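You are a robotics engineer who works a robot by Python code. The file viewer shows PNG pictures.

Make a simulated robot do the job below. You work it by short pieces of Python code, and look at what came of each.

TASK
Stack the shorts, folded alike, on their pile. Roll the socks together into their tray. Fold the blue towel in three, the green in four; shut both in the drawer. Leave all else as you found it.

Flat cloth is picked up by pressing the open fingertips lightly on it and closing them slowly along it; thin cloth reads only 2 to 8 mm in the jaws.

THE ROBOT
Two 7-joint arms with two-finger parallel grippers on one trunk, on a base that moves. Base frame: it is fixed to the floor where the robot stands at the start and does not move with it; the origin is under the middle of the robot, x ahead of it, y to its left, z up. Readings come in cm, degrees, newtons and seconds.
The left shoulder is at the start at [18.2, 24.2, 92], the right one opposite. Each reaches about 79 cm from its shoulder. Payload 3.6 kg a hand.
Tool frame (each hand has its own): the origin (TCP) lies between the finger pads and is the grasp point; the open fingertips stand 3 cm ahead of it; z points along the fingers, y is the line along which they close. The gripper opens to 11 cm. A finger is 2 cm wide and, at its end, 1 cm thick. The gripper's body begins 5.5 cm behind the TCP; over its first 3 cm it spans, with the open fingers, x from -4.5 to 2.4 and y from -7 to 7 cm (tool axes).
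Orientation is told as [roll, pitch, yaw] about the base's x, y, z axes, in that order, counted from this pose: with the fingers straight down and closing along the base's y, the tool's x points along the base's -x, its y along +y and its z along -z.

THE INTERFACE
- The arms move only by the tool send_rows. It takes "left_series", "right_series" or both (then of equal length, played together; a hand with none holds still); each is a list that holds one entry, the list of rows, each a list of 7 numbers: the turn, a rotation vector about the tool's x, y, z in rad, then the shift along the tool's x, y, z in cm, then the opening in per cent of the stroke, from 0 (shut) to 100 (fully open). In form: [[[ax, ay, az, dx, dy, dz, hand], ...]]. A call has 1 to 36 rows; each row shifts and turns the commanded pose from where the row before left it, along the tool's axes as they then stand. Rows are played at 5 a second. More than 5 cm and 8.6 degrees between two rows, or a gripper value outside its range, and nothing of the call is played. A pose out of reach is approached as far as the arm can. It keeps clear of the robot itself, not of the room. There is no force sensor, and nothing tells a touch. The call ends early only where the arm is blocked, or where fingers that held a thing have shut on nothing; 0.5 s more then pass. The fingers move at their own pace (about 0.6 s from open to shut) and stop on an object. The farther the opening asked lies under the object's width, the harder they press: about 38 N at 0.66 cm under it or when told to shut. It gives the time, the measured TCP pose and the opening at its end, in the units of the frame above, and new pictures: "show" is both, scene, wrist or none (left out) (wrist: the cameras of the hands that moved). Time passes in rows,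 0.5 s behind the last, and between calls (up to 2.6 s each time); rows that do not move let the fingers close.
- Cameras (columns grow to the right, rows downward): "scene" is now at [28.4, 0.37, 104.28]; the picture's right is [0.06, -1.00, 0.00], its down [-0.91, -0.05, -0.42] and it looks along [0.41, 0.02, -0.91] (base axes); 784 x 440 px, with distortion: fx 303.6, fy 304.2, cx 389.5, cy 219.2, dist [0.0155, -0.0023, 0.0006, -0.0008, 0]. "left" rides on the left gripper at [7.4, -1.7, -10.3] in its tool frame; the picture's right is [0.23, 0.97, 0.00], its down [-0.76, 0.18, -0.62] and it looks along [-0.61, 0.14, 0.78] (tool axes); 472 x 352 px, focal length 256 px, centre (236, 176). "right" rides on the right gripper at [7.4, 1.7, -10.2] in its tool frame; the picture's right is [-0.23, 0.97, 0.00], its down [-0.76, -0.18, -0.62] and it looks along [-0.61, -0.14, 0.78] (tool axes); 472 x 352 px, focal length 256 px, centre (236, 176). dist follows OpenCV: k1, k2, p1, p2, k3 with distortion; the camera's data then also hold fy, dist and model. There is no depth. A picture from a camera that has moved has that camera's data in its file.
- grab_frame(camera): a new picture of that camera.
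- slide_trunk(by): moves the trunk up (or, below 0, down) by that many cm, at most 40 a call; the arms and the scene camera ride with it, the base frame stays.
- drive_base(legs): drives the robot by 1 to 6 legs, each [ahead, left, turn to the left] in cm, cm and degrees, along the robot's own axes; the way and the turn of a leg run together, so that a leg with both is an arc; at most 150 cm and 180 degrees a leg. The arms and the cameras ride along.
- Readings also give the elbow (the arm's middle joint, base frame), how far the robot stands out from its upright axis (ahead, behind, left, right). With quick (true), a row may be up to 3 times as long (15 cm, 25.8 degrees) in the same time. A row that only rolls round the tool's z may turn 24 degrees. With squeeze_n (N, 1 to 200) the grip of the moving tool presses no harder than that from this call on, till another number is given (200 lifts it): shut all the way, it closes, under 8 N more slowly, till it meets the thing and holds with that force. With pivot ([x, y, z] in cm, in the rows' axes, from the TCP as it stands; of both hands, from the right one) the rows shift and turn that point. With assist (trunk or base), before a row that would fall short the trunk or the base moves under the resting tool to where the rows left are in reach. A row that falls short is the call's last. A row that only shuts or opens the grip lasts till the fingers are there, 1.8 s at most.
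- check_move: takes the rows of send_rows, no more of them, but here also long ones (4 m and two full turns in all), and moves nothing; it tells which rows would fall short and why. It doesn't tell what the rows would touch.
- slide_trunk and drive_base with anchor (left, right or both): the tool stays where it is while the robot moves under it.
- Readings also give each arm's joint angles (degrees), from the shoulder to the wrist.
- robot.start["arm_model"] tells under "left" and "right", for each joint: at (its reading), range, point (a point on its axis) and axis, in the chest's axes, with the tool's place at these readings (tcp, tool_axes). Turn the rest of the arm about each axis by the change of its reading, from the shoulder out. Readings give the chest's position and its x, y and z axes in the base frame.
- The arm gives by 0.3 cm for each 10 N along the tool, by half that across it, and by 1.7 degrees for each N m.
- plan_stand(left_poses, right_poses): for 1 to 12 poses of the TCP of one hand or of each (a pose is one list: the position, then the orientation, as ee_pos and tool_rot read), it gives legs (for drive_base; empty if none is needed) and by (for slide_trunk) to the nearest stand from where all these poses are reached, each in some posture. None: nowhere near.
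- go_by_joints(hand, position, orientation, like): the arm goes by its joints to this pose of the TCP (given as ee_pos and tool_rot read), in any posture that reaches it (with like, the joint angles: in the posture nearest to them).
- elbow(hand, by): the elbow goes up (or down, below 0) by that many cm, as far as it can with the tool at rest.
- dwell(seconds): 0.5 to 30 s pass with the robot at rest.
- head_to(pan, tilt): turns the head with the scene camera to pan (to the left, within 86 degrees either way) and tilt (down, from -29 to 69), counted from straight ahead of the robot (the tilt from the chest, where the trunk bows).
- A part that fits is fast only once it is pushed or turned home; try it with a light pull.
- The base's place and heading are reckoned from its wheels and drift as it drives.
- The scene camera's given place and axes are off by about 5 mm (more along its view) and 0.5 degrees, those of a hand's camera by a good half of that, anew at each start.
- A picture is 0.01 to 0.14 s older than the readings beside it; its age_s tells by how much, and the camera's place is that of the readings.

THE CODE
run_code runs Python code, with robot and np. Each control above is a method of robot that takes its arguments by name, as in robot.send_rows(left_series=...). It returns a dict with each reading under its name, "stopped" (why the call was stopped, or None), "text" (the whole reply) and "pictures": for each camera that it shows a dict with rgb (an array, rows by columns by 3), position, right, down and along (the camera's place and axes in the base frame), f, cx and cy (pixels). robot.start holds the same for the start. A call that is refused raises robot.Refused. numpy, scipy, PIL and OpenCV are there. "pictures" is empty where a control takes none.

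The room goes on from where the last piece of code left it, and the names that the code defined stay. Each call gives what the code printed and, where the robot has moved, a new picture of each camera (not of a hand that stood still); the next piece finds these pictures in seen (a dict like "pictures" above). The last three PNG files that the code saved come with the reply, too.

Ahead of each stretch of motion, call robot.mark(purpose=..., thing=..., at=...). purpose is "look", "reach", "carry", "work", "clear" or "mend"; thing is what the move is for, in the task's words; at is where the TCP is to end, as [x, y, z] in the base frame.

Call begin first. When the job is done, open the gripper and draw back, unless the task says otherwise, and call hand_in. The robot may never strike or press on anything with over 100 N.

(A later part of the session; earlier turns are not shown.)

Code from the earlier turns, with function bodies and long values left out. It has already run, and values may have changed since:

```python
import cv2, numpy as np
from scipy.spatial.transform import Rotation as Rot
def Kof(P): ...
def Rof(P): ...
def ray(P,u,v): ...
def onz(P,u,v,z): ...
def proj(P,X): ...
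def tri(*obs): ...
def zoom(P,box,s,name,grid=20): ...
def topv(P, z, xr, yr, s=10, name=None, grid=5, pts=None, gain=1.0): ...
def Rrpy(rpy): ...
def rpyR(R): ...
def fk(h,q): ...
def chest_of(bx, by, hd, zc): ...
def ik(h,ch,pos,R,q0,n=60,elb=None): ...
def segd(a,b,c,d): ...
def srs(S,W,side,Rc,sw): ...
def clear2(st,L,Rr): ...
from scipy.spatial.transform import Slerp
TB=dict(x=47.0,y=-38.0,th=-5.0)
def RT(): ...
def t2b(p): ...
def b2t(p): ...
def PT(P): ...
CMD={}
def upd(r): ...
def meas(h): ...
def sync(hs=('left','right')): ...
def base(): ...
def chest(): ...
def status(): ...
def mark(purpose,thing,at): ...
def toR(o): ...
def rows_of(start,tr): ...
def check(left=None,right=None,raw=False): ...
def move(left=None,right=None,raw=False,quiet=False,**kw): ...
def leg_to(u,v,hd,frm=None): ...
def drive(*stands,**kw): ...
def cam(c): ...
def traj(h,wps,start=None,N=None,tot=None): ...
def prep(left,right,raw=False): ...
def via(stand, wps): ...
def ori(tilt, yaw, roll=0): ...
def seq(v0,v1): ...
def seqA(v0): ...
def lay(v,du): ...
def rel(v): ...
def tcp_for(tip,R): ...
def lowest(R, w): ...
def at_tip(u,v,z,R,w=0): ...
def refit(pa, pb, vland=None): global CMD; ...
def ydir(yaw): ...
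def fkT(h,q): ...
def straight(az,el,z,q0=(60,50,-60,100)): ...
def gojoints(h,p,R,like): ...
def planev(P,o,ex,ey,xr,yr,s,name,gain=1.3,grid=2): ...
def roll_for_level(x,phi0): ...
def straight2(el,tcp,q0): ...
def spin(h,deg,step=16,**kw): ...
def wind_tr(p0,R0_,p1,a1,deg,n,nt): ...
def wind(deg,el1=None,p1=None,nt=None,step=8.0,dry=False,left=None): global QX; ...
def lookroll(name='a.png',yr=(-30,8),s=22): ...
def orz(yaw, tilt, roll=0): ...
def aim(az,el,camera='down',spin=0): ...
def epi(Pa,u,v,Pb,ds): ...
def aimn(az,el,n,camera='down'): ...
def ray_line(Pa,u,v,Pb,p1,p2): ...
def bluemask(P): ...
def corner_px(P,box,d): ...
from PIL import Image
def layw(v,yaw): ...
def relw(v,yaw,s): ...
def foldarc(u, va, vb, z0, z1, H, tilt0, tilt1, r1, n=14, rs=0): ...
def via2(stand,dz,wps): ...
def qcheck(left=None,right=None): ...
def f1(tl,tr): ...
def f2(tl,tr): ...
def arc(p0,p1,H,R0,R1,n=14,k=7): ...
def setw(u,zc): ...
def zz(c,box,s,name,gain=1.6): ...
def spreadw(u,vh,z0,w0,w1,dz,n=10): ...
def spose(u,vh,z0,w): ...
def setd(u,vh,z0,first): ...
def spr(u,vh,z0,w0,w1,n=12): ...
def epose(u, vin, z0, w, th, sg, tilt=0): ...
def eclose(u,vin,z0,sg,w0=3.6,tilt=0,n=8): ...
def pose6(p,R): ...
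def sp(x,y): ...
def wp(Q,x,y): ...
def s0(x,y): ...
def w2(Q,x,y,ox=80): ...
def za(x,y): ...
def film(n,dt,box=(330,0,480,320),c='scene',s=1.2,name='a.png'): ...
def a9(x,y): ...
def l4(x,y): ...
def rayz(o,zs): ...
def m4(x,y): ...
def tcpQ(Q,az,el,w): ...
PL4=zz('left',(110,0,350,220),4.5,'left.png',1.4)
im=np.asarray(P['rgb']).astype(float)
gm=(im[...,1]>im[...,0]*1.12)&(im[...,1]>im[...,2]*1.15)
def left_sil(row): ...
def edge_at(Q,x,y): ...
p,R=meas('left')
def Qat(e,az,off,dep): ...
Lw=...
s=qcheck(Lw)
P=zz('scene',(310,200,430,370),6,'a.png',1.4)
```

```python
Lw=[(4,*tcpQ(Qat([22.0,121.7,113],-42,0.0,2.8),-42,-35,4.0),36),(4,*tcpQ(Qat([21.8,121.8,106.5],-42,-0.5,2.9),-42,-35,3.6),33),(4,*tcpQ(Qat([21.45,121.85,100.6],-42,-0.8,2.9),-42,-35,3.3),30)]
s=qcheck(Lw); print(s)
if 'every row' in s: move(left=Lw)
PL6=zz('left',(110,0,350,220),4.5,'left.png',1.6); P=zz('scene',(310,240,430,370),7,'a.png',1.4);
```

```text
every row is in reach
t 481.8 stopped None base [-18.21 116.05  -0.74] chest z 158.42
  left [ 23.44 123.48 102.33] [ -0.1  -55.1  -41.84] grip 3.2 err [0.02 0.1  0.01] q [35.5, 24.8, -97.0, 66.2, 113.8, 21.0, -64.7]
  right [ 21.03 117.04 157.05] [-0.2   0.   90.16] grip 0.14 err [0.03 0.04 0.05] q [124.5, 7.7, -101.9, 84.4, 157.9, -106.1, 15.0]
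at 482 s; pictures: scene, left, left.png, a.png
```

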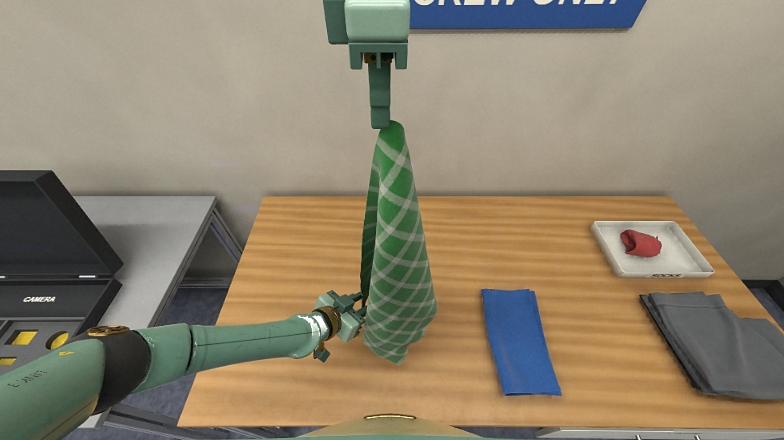

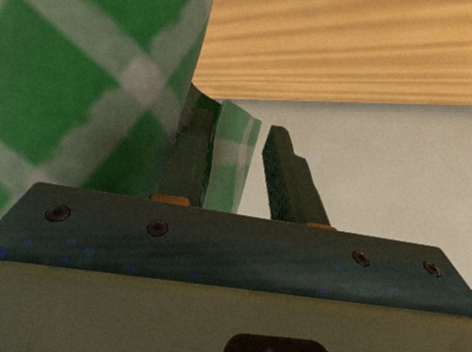

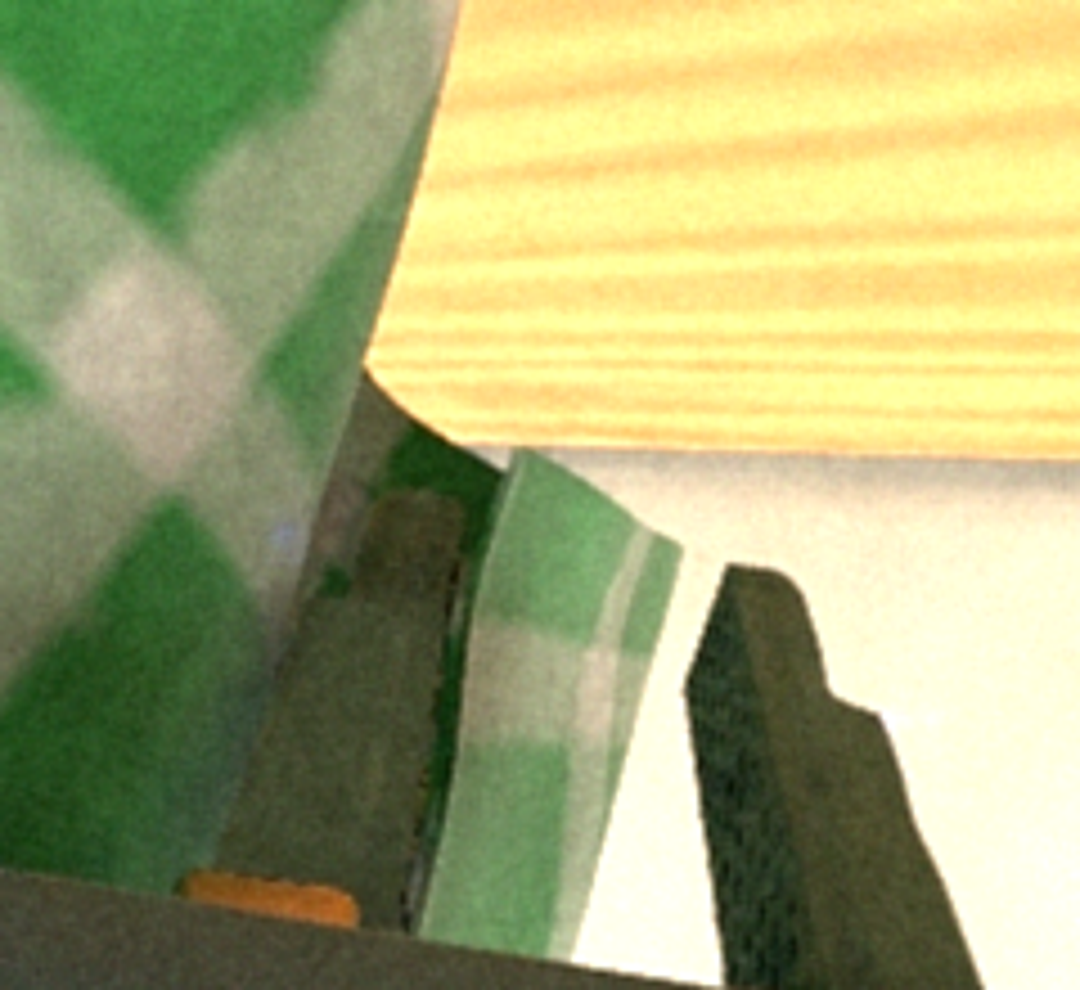

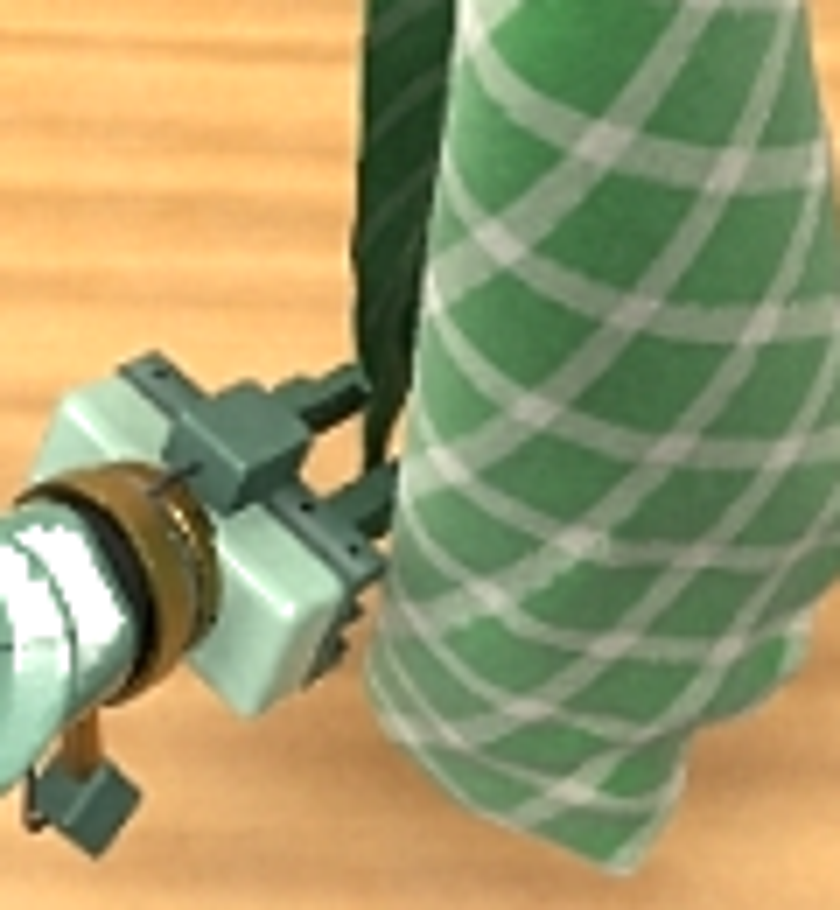

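```python
p,R=CMD['left']; l=np.array([np.sin(np.radians(42)),np.cos(np.radians(42)),0])
mark('work','green towel',p-[0,0,0.8]-0.8*l)
move(left=[(2,p-[0,0,0.8],None,30),(4,p-[0,0,0.8]-0.8*l,None,0),(2,None,None,0)])
PL6=zz('left',(110,0,350,220),4.5,'left.png',1.6);
```

```text
t 483.7 stopped None base [-18.21 116.05  -0.74] chest z 158.42
  left [ 22.93 122.87 101.54] [ -0.1  -55.   -41.84] grip 0.22 err [0.04 0.09 0.02] q [34.1, 23.3, -96.2, 64.2, 111.5, 21.0, -63.4]
  right [ 21.03 117.03 157.05] [-0.2   0.   90.16] grip 0.14 err [0.03 0.03 0.05] q [124.5, 7.7, -101.9, 84.4, 157.9, -106.1, 15.0]
at 484 s; pictures: scene, left, left.png
```

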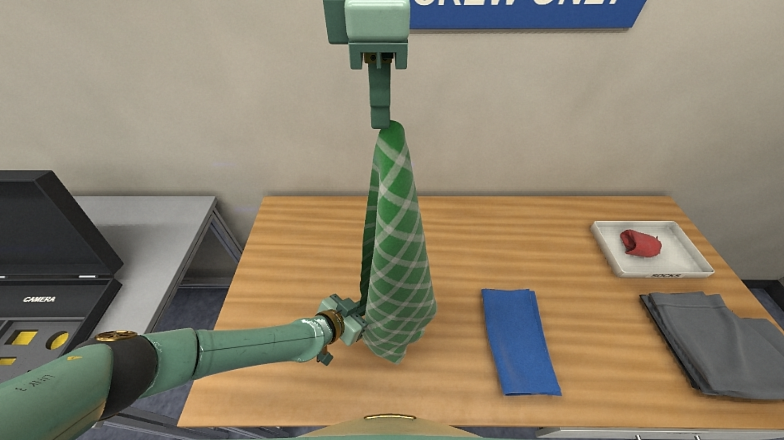

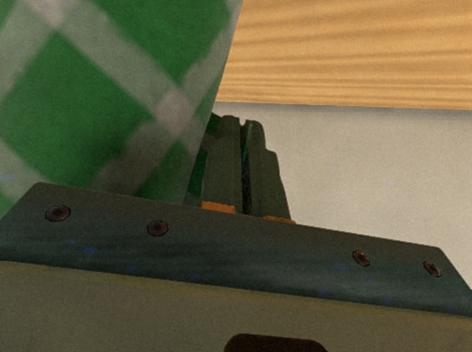

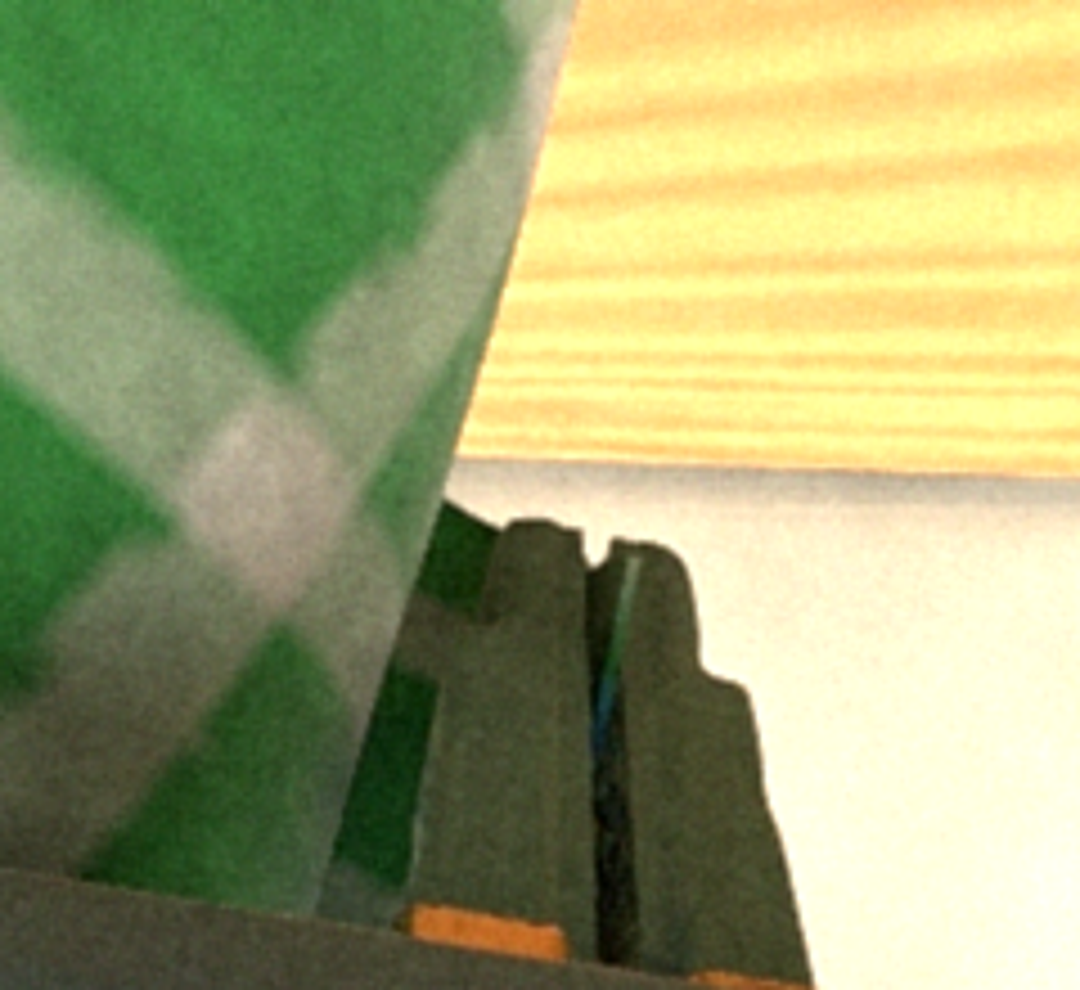

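```python
RLf=ori(0,-90,15); RRf=ori(0,90,15)
SL=Slerp([0,1],Rot.from_matrix(np.array([CMD['left'][1],RLf]))); SR=Slerp([0,1],Rot.from_matrix(np.array([CMD['right'][1],RRf])))
pl0,pr0=CMD['left'][0],CMD['right'][0]; Lw=[];Rw=[]
a0=np.arctan2(pl0[1]-pr0[1],pr0[2]-pl0[2])
for s_ in np.linspace(0,1,7)[1:]:
    a=a0+(np.pi/2-a0)*s_; d=55.5+(50.5-55.5)*min(1,s_*1.6)
    pr_=pr0+(np.array([25,96.5,139])-pr0)*s_**1.3
    pl_=pr_+[1.9*(1-s_),d*np.sin(a),-d*np.cos(a)]
    Lw.append((4,pl_,SL(s_).as_matrix(),0)); Rw.append((4,pr_,SR(s_).as_matrix(),0))
    tl=pl_+1.0*Lw[-1][2][:,2]; tr=pr_+3*Rw[-1][2][:,2]; print(pl_,pr_,np.linalg.norm(tl-tr).round(1))
print(np.linalg.norm(pl0+CMD['left'][1][:,2]-pr0-3*CMD['right'][1][:,2]))
s=qcheck(Lw,Rw); print(s)
if 'every row' in s:
    mark('carry','green towel',[25,122,139])
    move(left=Lw,right=Rw)
```

```text
[ 22.97 133.49 104.33] [ 21.39 115.   155.25] 51.9
[ 23.23 141.6  108.87] [ 21.96 112.09 152.68] 50.7
[ 23.57 146.93 115.21] [ 22.62 108.67 149.69] 49.7
[ 23.99 149.48 122.65] [ 23.36 104.9  146.37] 49.1
[ 24.47 149.82 130.57] [ 24.16 100.83 142.8 ] 49.5
[ 25. 147. 139.] [ 25.   96.5 139. ] 50.0
53.36840259534878
left hand would fall short: row 10, 11, 12, 13, 14, 15, 16, 17, 18, 19, 20, 21, 22, 23, 24 (row 10: joint 3, 5 at its end (1 is at the shoulder); short by 1.2 cm and 2.0 degrees
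at 485 s; pictures: scene
```

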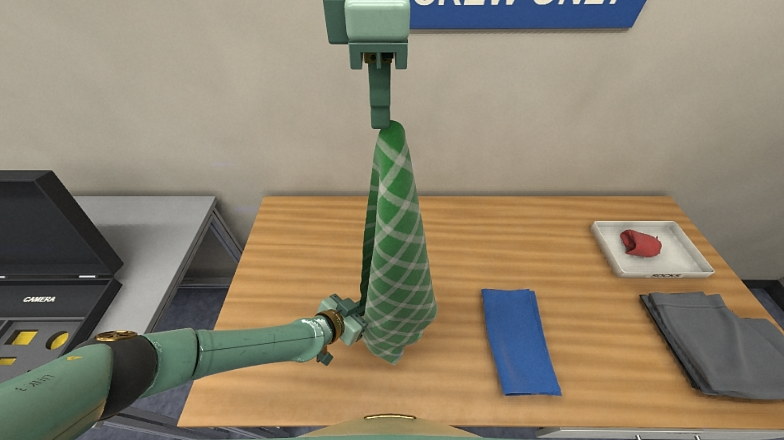

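```python
Pl=[w[1] for w in Lw]
def mk(oris): return [(4,p,R,0) for p,R in zip(Pl,oris)]
c1=[aim(-62,-33),aim(-80,-40),aim(-88,-55),aim(-90,-72),aim(-90,-89),RLf]
c2=[aim(-65,-25),aim(-85,-25),aim(-90,-45),aim(-90,-65),aim(-90,-85),RLf]
c3=[aim(-55,-45),aim(-70,-55),aim(-85,-65),aim(-90,-78),aim(-90,-89),RLf]
for c_ in(c1,c2,c3): print(qcheck(mk(c_),Rw))
```

```text
every row is in reach
every row is in reach
every row is in reach
at 485 s; pictures: scene
```

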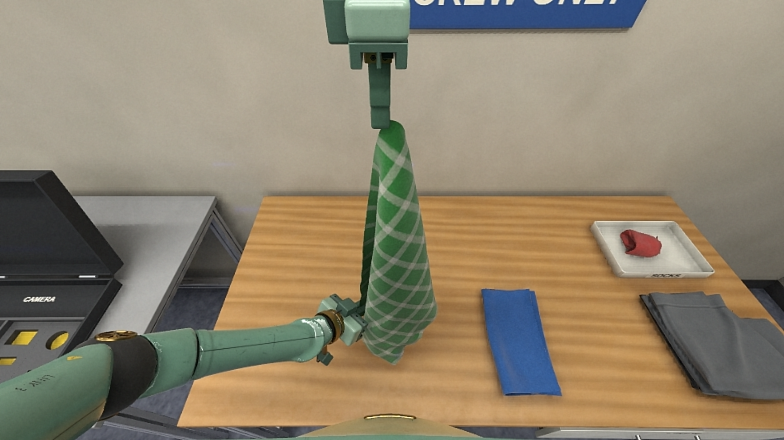

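```python
mark('carry','green towel',[25,122,139])
move(left=mk(c1),right=Rw); upd(robot.dwell(seconds=2))
P=zz('scene',(160,120,560,380),2.6,'a.png',1.3);
```

```text
t 490.3 stopped None base [-18.21 116.05  -0.74] chest z 158.49
  left [ 24.98 147.2  138.92] [  0.    15.   -89.54] grip 0.22 err [-0.02  0.2  -0.08] q [121.7, 43.8, -135.5, 105.5, -109.1, 90.1, 116.6]
  right [ 25.03  96.55 139.17] [ -0.3  -14.7   90.16] grip 0.14 err [0.03 0.05 0.17] q [98.4, 48.5, -102.7, 103.9, 126.9, -83.7, -14.4]
at 492 s; pictures: scene, right, left, a.png
```

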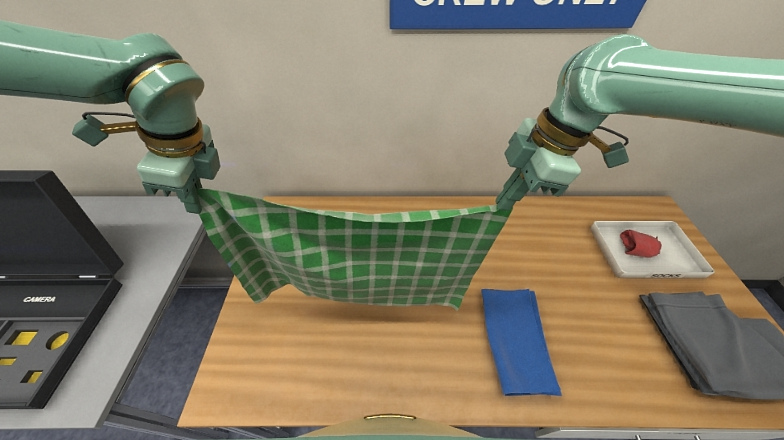

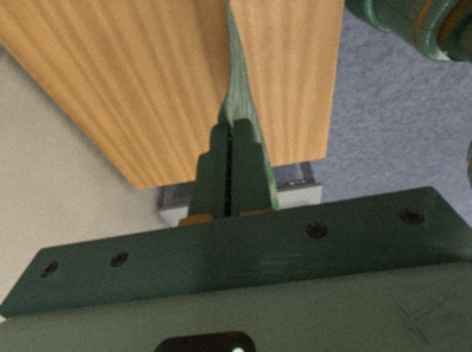

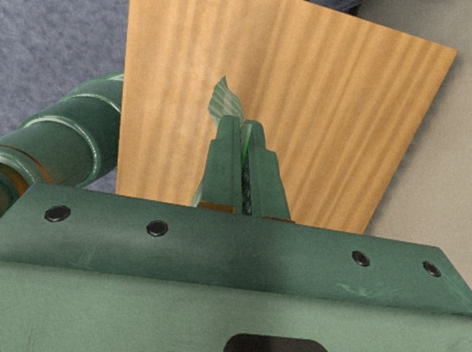

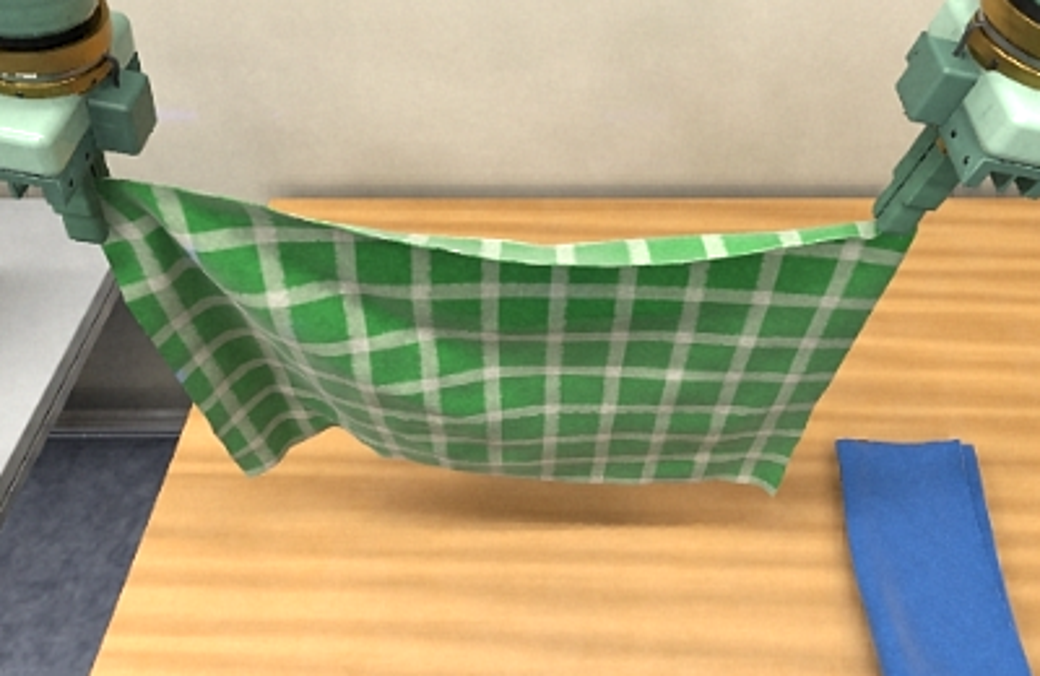

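```python
Lw=[(8,[14,149.4,152],RLf,0)]; Rw=[(8,[14,96.2,152],RRf,0)]
b=base()
def lay(v,yaw,ro):
    return [(5,[18,v,120],ori(0,yaw,ro)),(10,[38,v,101],ori(0,yaw,ro*0.5)),(5,[28,v,99],ori(15,yaw,ro*0.3)),(4,[20,v,93.5],ori(27,yaw,0)),(4,[14,v,86.6],ori(35,yaw,0))]
L0=[(8,[14,149.4,128.5],RLf,0)]; R0=[(8,[14,96.2,128.5],RRf,0)]
for dz in(-25,-22,-28):
    print(dz,qcheck(via2(b,dz,L0+lay(149.4,-90,15)),via2(b,dz,R0+lay(96.2,90,15))))
```

```text
Traceback (most recent call last):
  File "code178", line 7, in <module>
    print(dz,qcheck(via2(b,dz,L0+lay(149.4,-90,15)),via2(b,dz,R0+lay(96.2,90,15))))
                                 ~~~^^^^^^^^^^^^^^
  File "code178", line 4, in lay
    return [(5,[18,v,120],ori(0,yaw,ro)),(10,[38,v,101],ori(0,yaw,ro*0.5)),(5,[28,v,99],ori(15,yaw,ro*0.3)),(4,[20,v,93.5],ori(27,yaw,0)),(4,[14,v,86.6],ori(35,yaw,0))]
                          ~~~^^^^^^^^^^
  File "code27", line 13, in ori
    return Rot.from_euler('x',roll,degrees=True).as_matrix()@Rot.from_euler('y',-tilt,degrees=True).as_matrix()@Rrpy([0,0,yaw])
                                                                                                                ~~~~^^^^^^^^^^^
  File "code7", line 5, in Rrpy
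    def Rrpy(rpy): return Rot.from_euler('xyz',rpy,degrees=True).as_matrix()@R0
                          ~~~~~~~~~~~~~~~~~~~~~~~~~~~~~~~~~~~~~~~~~~~~~~~~~~^~~
ValueError: setting an array element with a sequence. The requested array has an inhomogeneous shape after 2 dimensions. The detected shape was (1, 4) + inhomogeneous part.
at 492 s; pictures: none, as the robot has not moved
```

```python
R0=np.diag([-1.,1,-1]); print(ori(0,-90,15).round(2), RLf.round(2))
import types
used=set()
for k,f in list(globals().items()):
    if isinstance(f,types.FunctionType) and f.__code__.co_filename.startswith('code') and int(f.__code__.co_filename[4:])<100:
        used|={n_ for n_ in f.__code__.co_names if n_ in globals() and not isinstance(globals()[n_],(types.FunctionType,types.ModuleType,type))}
print(used)
LA=[(8,[14,149.4,128.5],RLf,0)]; RA_=[(8,[14,96.2,128.5],RRf,0)]
for dz in(-25,-22,-28):
    print(dz,qcheck(via2(b,dz,LA+lay(149.4,-90,15)),via2(b,dz,RA_+lay(96.2,90,15))))
```

```text
[[-0.    1.    0.  ]
 [ 0.97  0.    0.26]
 [ 0.26  0.   -0.97]] [[-0.    1.    0.  ]
 [ 0.97  0.    0.26]
 [ 0.26  0.   -0.97]]
{'robot', 'TB', 'x', 'CMD', 'tl', 'AM', 'ST', 'GR', 'R0', 'QX'}
-25 left hand would fall short: row 32, 33, 34, 35, 36 (row 32: joint 5 at its end (1 is at the shoulder); short by 0.4 cm and 1.0 degrees
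-22 left hand would fall short: row 32, 33, 34, 35, 36 (row 32: joint 5 at its end (1 is at the shoulder); short by 1.1 cm and 2.0 degrees
-28 left hand would fall short: row 33, 34, 35, 36 (row 33: joint 5 at its end (1 is at the shoulder); short by 2.1 cm and 2.0 degrees
at 492 s; pictures: scene
```

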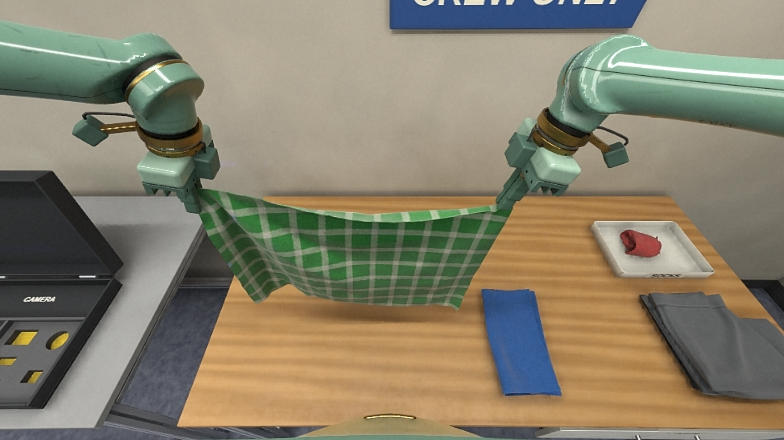

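```python
Lw=[(8,[16,149.4,153.5],RLf,0)]; Rw=[(8,[16,96.2,153.5],RRf,0)]
Lw=[(7,[17,149.3,141],RLf,0)]; Rw=[(7,[17,96.2,141],RRf,0)]
s=qcheck(Lw,Rw); print(s)
if 'every row' in s:
    mark('carry','green towel',[15,122.8,128])
    move(left=Lw,right=Rw,quiet=True)
    upd(robot.slide_trunk(by=-12)); sync(); status(); upd(robot.dwell(seconds=2))
P=cam('scene'); planev(P,np.array([CMD['left'][0][0],0,0.]),np.array([0,-1.,0]),np.array([0,0,1.]),(-156,-90),(80,134),14,'a.png',1.3,2)
```

```text
every row is in reach
t 496.3 stopped None base [-18.21 116.05  -0.74] chest z 146.41
  left [ 16.99 149.35 129.05] [ -0.1   15.1  -89.54] grip 0.22 err [0. 0. 0.] q [99.8, 66.1, -98.7, 124.8, -138.9, 125.6, 104.9]
  right [ 16.96  96.2  129.2 ] [  0.   -15.3   90.26] grip 0.14 err [0. 0. 0.] q [88.9, 59.1, -85.7, 124.0, 126.1, -94.6, 1.8]
at 498 s; pictures: scene, right, left, a.png
```

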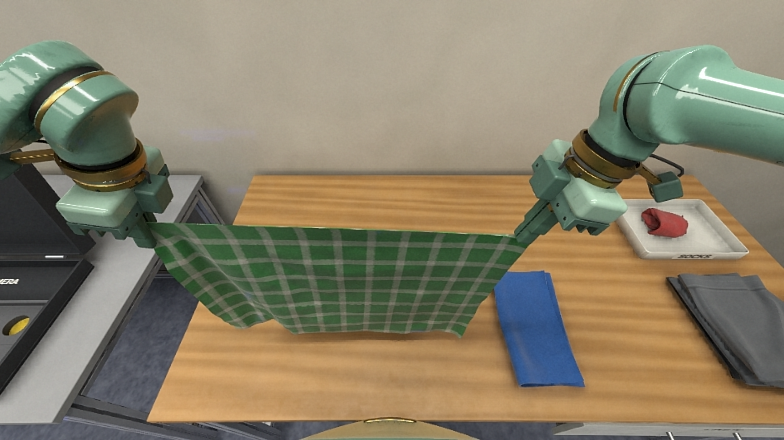

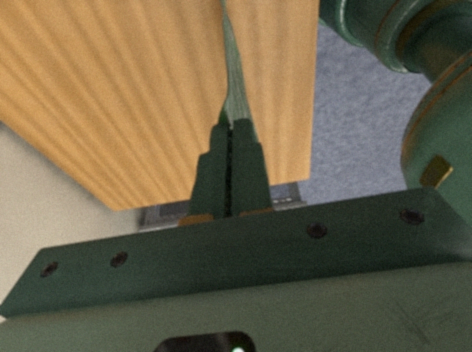

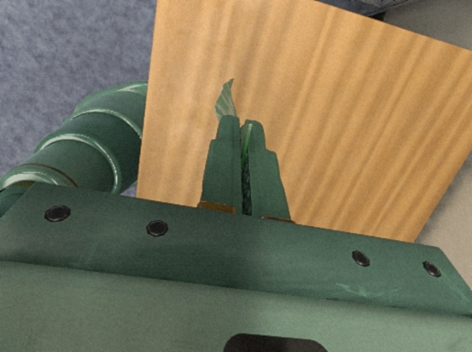

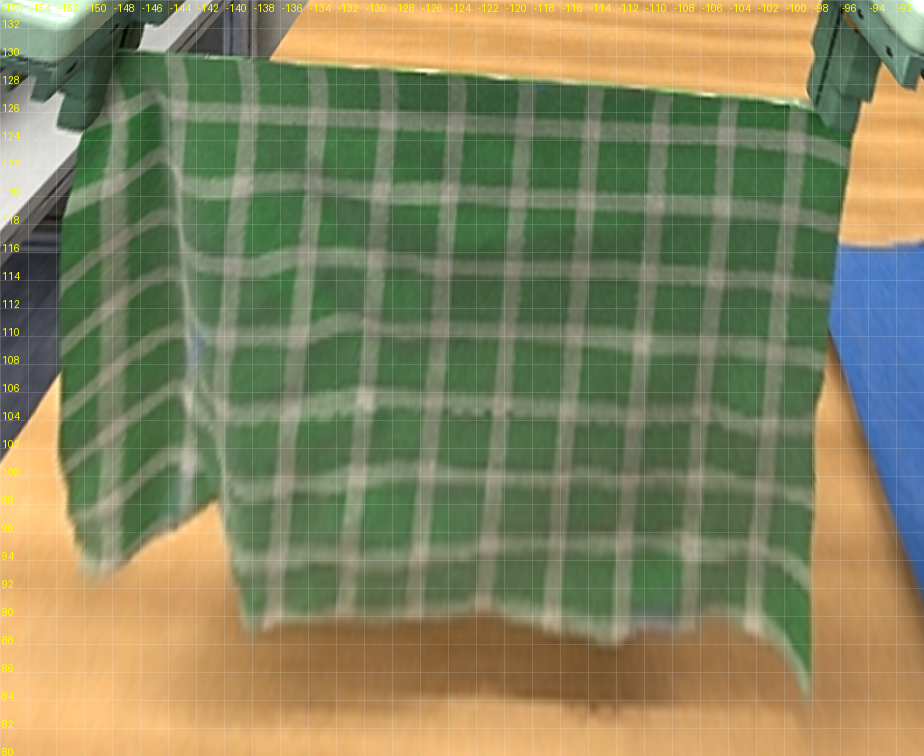

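```python
RLf=ori(0,-90,30)
Lw=[(5,[15,149.4,124.2],RLf,0)]; Rw=[(5,[15,96.2,127.6],RRf,0)]
s=qcheck(Lw,Rw); print(s)
if 'every row' in s:
    move(left=Lw,right=Rw,quiet=True)
    upd(robot.slide_trunk(by=-12,anchor='both')); sync(); status(); upd(robot.dwell(seconds=2))
P=cam('scene'); planev(P,np.array([CMD['left'][0][0],0,0.]),np.array([0,-1.,0]),np.array([0,0,1.]),(-156,-90),(80,134),14,'a.png',1.3,2)
```

```text
every row is in reach
t 502.4 stopped None base [-18.21 116.05  -0.74] chest z 134.74
  left [ 14.96 149.44 124.16] [  0.2   29.6  -89.94] grip 0.22 err [0. 0. 0.] q [123.3, 59.8, -112.1, 131.6, -144.4, 145.1, 99.4]
  right [ 15.08  96.23 127.5 ] [  0.   -14.8   89.86] grip 0.14 err [0. 0. 0.] q [106.2, 59.8, -82.3, 126.5, 146.5, -106.1, 12.4]
at 504 s; pictures: scene, right, left, a.png
```

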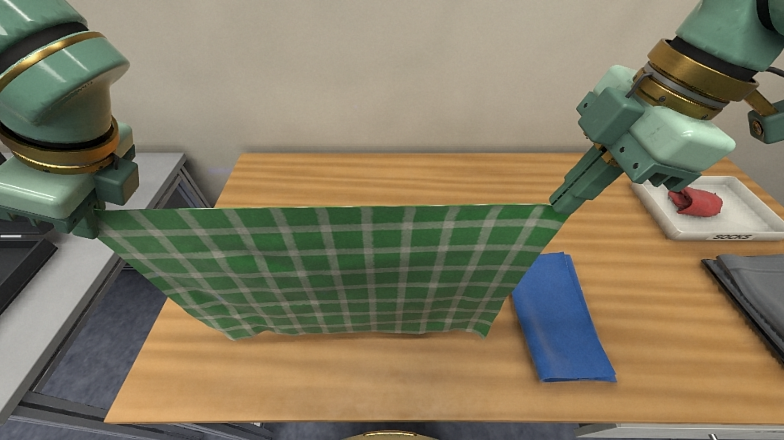

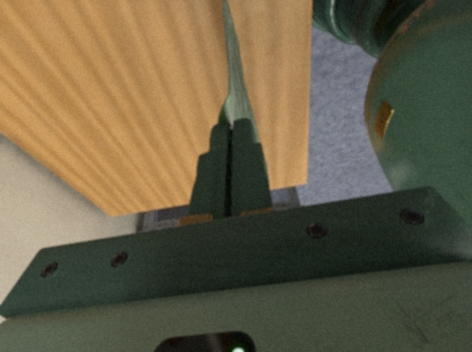

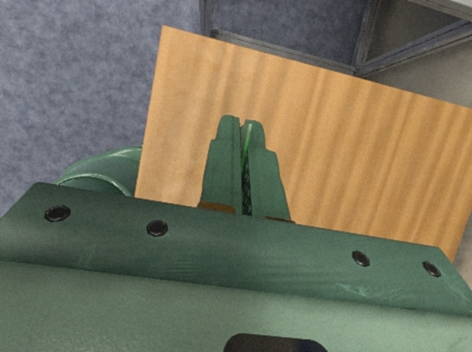

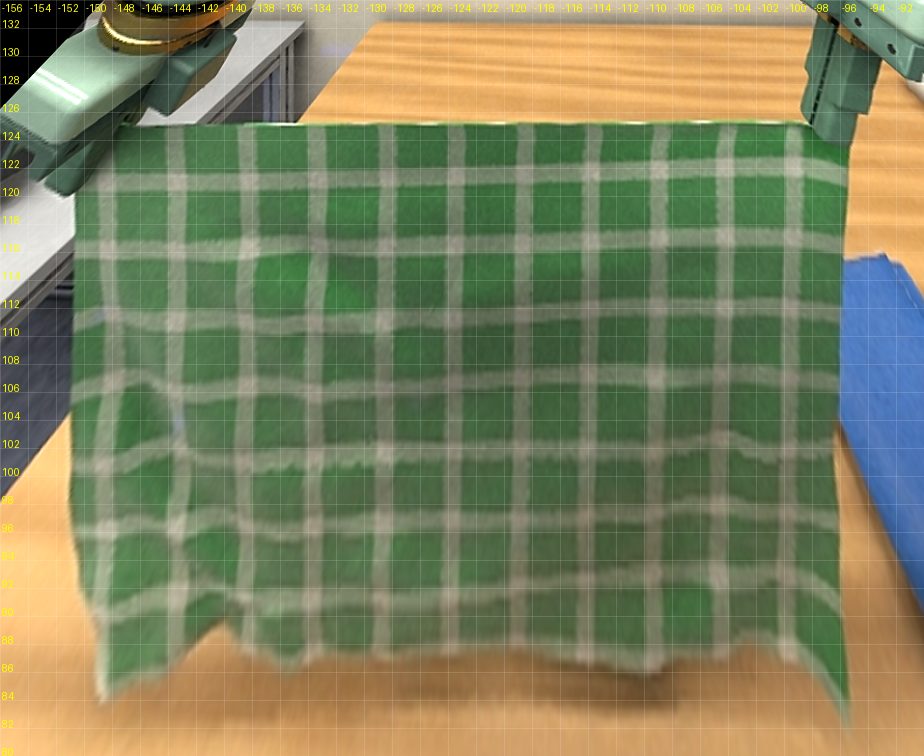

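```python
def ori2(tilt,yaw,roll): return Rot.from_euler('y',-tilt,degrees=True).as_matrix()@Rot.from_euler('x',roll,degrees=True).as_matrix()@Rrpy([0,0,yaw])
def edgepath(pts):
    # pts: (rows,u,z of the held edge,tilt)
    Lw=[];Rw=[]
    for n_,u_,z_,t_ in pts:
        dn=np.array([np.sin(np.radians(t_)),0,-np.cos(np.radians(t_))])
        Lw.append((n_,np.array([u_,149.3,z_])+0.8*dn,ori2(t_,-90,30),0)); Rw.append((n_,np.array([u_,96.3,z_])-2.5*dn,ori2(t_,90,15),0))
    return Lw,Rw
ph1=[(4,17.5,120,0),(12,39.5,100,0),(2,39,99.3,3),(6,28,96,18)]
for t_ in(35,25,15):
    Lw,Rw=edgepath(ph1+[(4,20,91,(18+t_)/2),(4,16,86,t_)]); print(t_,qcheck(Lw,Rw))
```

```text
35 left hand would fall short: row 27, 28, 29, 30, 31, 32 (row 27: joint 3, 5, 7 at its end (1 is at the shoulder); short by 0.7 cm and 1.0 degrees
25 left hand would fall short: row 29, 30, 31, 32 (row 29: joint 5, 7 at its end (1 is at the shoulder); short by 2.0 cm and 2.0 degrees
15 every row is in reach
at 504 s; pictures: scene
```

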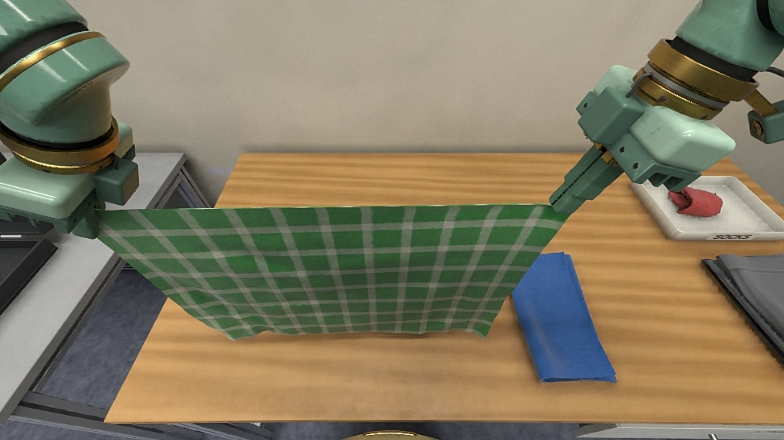

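```python
ph1=[(4,17.5,120,0),(13,39.5,100,0),(2,39,99.3,2),(6,29,96.5,12)]
Lw,Rw=edgepath(ph1); s=qcheck(Lw,Rw); print(s)
if 'every row' in s:
    mark('work','green towel',[15,122.8,86.5])
    move(left=Lw,right=Rw)
P=cam('scene'); topv(P,82.4,(0,50),(85,162),13,'t.png');
```

```text
every row is in reach
t 509.9 stopped None base [-18.21 116.06  -0.74] chest z 134.45
  left [ 29.08 149.26  95.61] [ 13.6   29.6  -83.54] grip 0.22 err [-0.09 -0.04 -0.11] q [81.4, 39.9, -117.2, 91.4, -154.9, 94.2, 132.3]
  right [28.45 96.27 99.02] [-12.6  -14.8   93.36] grip 0.14 err [-0.03 -0.03  0.07] q [65.3, 47.4, -85.2, 99.1, 88.2, -68.8, -20.4]
at 510 s; pictures: scene, right, left, t.png
```

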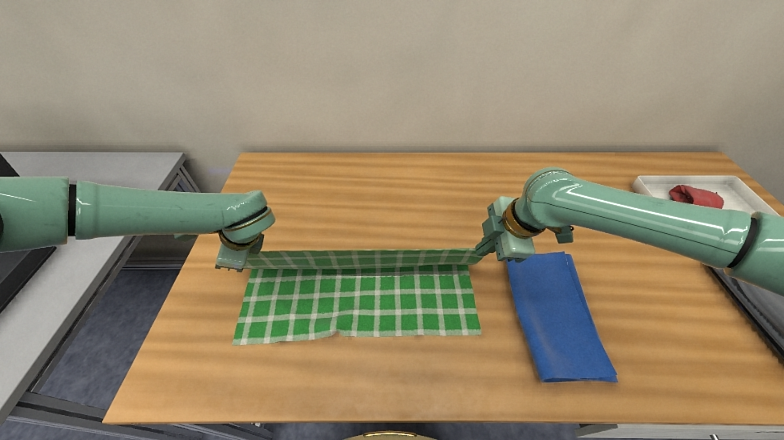

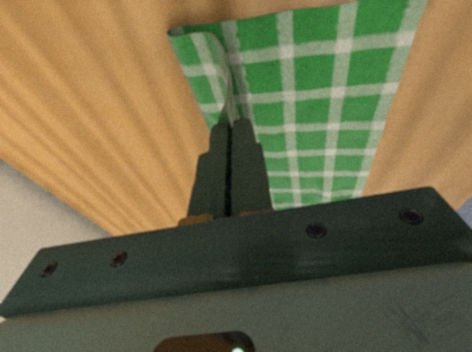

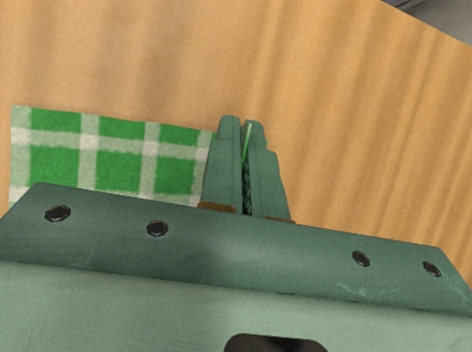

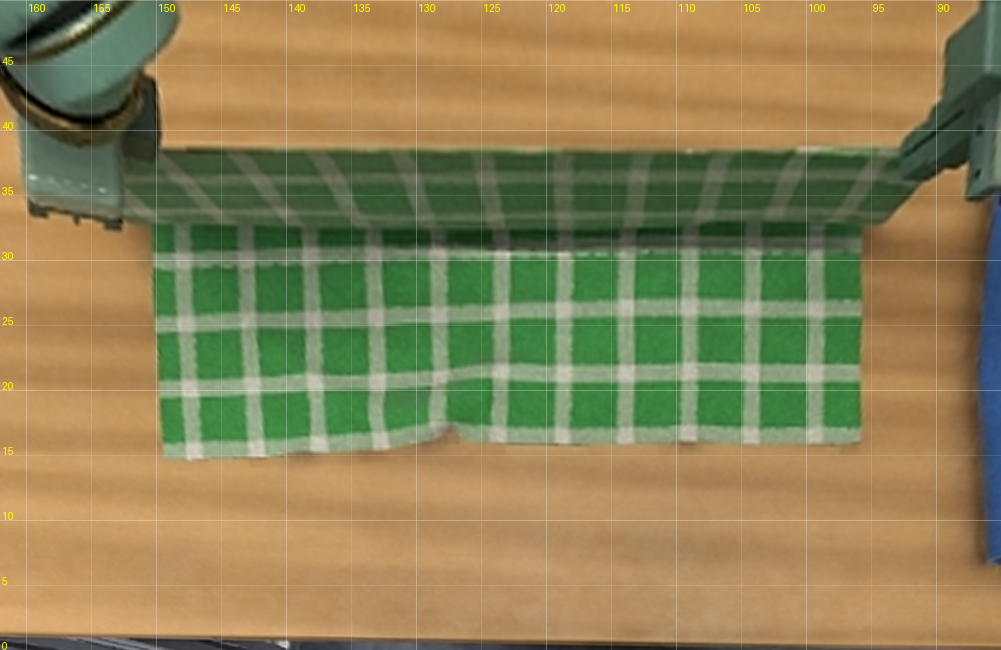

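```python
Rl=ori2(15,-90,27); Rr=ori2(30,90,12)
Lw=[(4,[22,148.9,91.5],ori2(14,-90,29),0),(5,[17.4,148.5,86.1],Rl,0)]
Rw=[(4,[21,96.0,93],ori2(22,90,14),0),(5,[15.6,95.8,86.7],Rr,0)]
rel_l=[(3,[16.6,148.6,86.4],Rl,22),(3,[13.5,149.5,87.8],ori2(10,-90,22),26),(4,[14,150,95],ori2(0,-90,10),30)]
rel_r=[(3,[15.0,95.7,87.2],Rr,22),(3,[12,95,88.3],ori2(25,90,8),26),(4,[13,95,95],ori2(10,85,0),30)]
s=qcheck(Lw+rel_l,Rw+rel_r); print(s)
if 'every row' in s: move(left=Lw,right=Rw)
P=cam('scene'); topv(P,82.6,(0,50),(85,162),13,'t.png');
```

```text
every row is in reach
t 512.9 stopped None base [-18.21 116.05  -0.74] chest z 134.42
  left [ 17.31 148.62  86.1 ] [ 16.6   26.3  -82.74] grip 0.22 err [-0.09  0.12 -0.  ] q [77.8, 36.5, -139.1, 102.6, -163.8, 81.3, 168.6]
  right [15.62 95.74 86.88] [-30.5  -10.7   96.26] grip 0.14 err [ 0.02 -0.06  0.18] q [34.1, 53.7, -86.5, 113.0, 21.3, -54.6, 8.1]
at 513 s; pictures: scene, right, left, t.png
```

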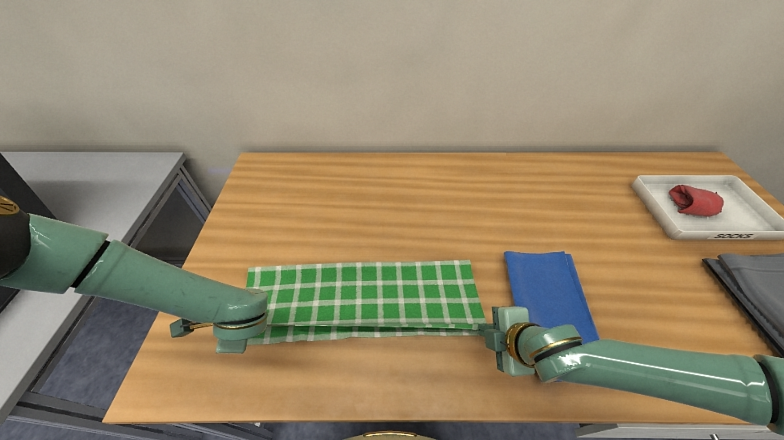

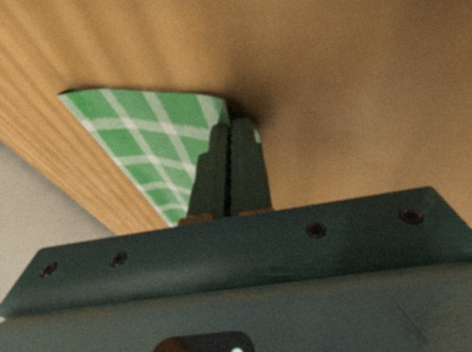

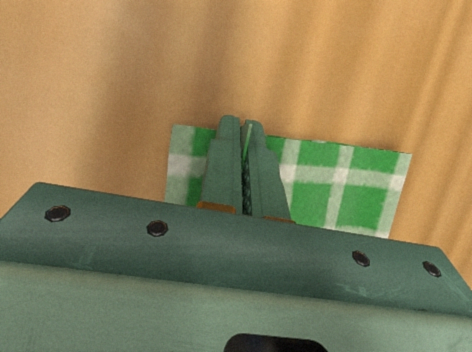

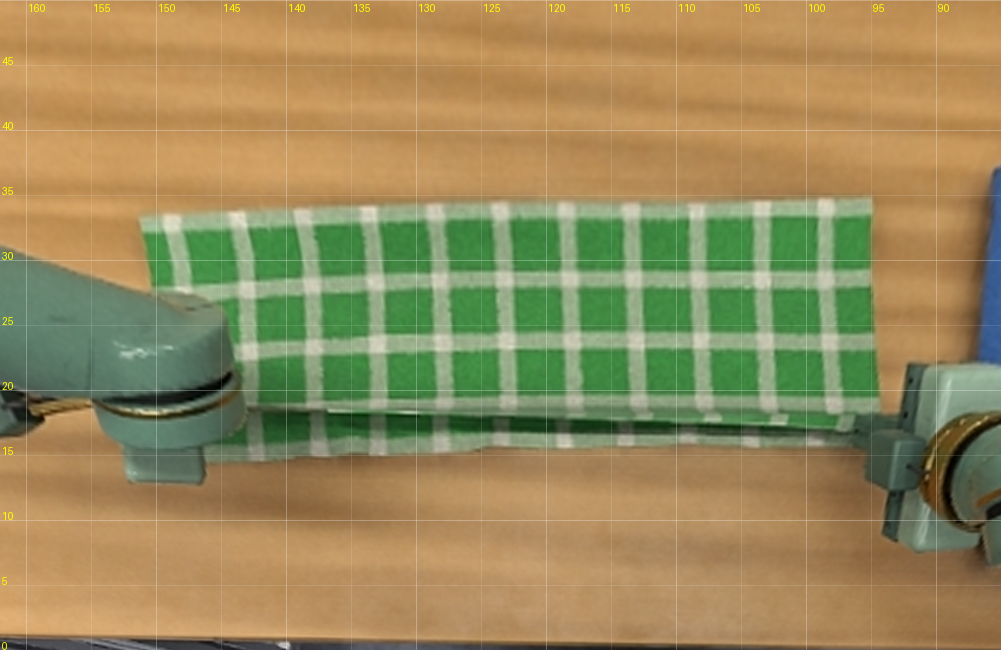

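```python
s=qcheck(rel_l,rel_r); print(s)
if 'every row' in s:
    mark('clear','green towel',[13.5,122.5,95])
    move(left=rel_l,right=rel_r)
P=cam('scene'); topv(P,82.6,(0,50),(85,162),13,'t.png');
```

```text
every row is in reach
t 516.2 stopped None base [-18.21 116.05  -0.74] chest z 134.47
  left [ 13.99 150.2   94.91] [ -0.3   10.1  -90.24] grip 3.35 err [-0.01  0.2  -0.09] q [85.2, 62.8, -124.9, 118.2, -142.2, 77.5, 135.3]
  right [13.03 94.93 94.98] [-10.1   -0.8   85.06] grip 3.17 err [ 0.03 -0.07 -0.02] q [46.3, 53.5, -82.6, 126.2, 68.8, -94.7, 18.1]
at 516 s; pictures: scene, right, left, t.png
```

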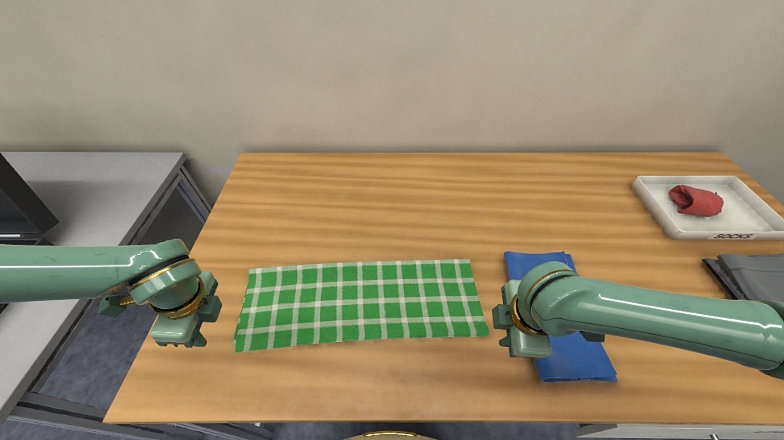

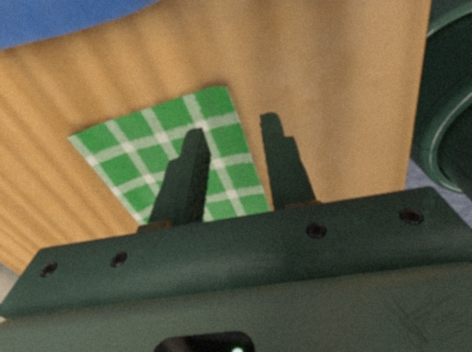

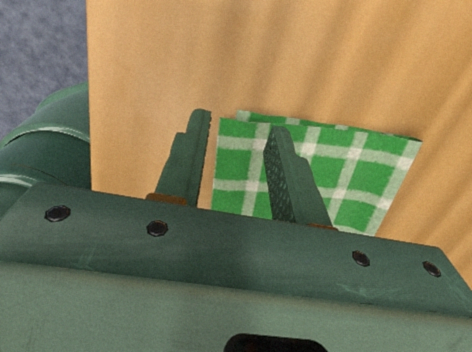

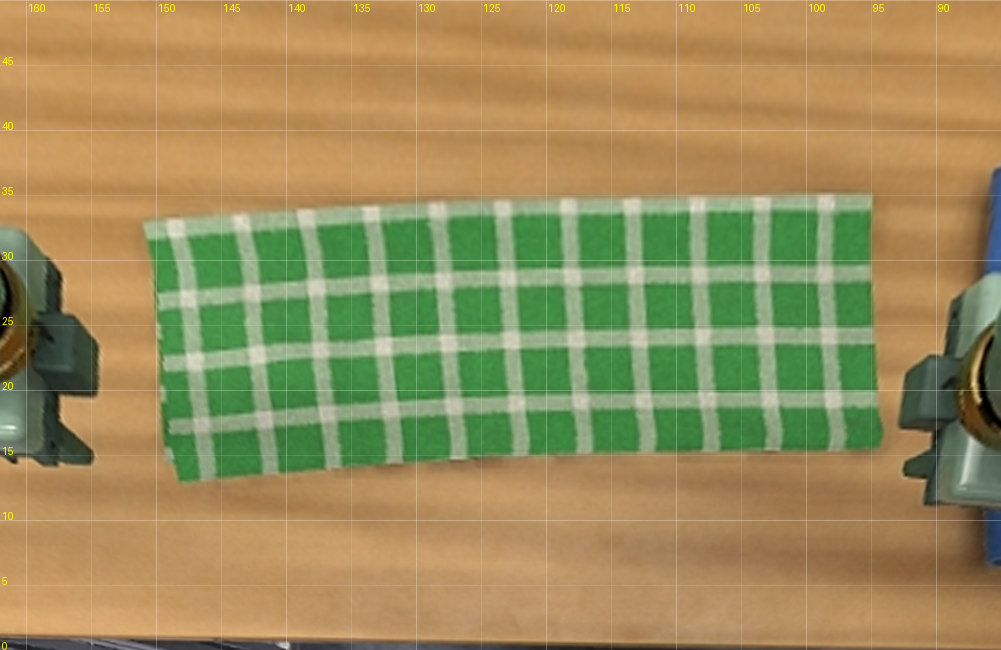

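```python
print(b2t([0,0,0]),TB)
RH=aim(0,-15,'up',0)
def hand_R(el,sp_): return aim(0,el,'up',sp_)
for sp_ in(90,-90): print(sp_,hand_R(-15,sp_).round(2))
Image.fromarray(np.asarray(robot.start['pictures']['scene']['rgb'])).save('a.png')
```

```text
[-49.29  30.37   0.  ] {'x': 44.99271824614725, 'y': -36.43879367901647, 'th': -7.359872240786956}
90 [[ 0.   -0.26  0.97]
 [-1.   -0.    0.  ]
 [ 0.   -0.97 -0.26]]
-90 [[ 0.    0.26  0.97]
 [ 1.   -0.    0.  ]
 [ 0.    0.97 -0.26]]
at 516 s; pictures: a.png
```

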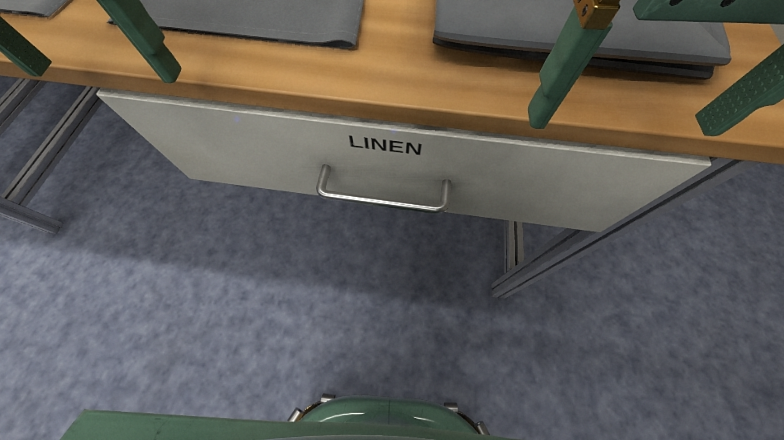

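```python
mark('reach','drawer',[-5,38,70])
drive((-71,63,0))
P=cam('scene'); topv(P,82.2,(-15,45),(-5,125),8,'t.png');
```

```text
t 521.5 stopped None base [-71.64  64.08  -0.64] chest z 134.49
  left [-39.41  97.81  94.87] [ -0.3   10.1  -90.24] grip 3.35 err [0. 0. 0.] q [85.2, 62.8, -124.9, 118.2, -142.2, 77.5, 135.3]
  right [-40.38  42.52  94.99] [-10.1   -0.8   85.06] grip 3.17 err [0. 0. 0.] q [46.3, 53.5, -82.6, 126.2, 68.8, -94.7, 18.1]
at 522 s; pictures: scene, right, left, t.png
```

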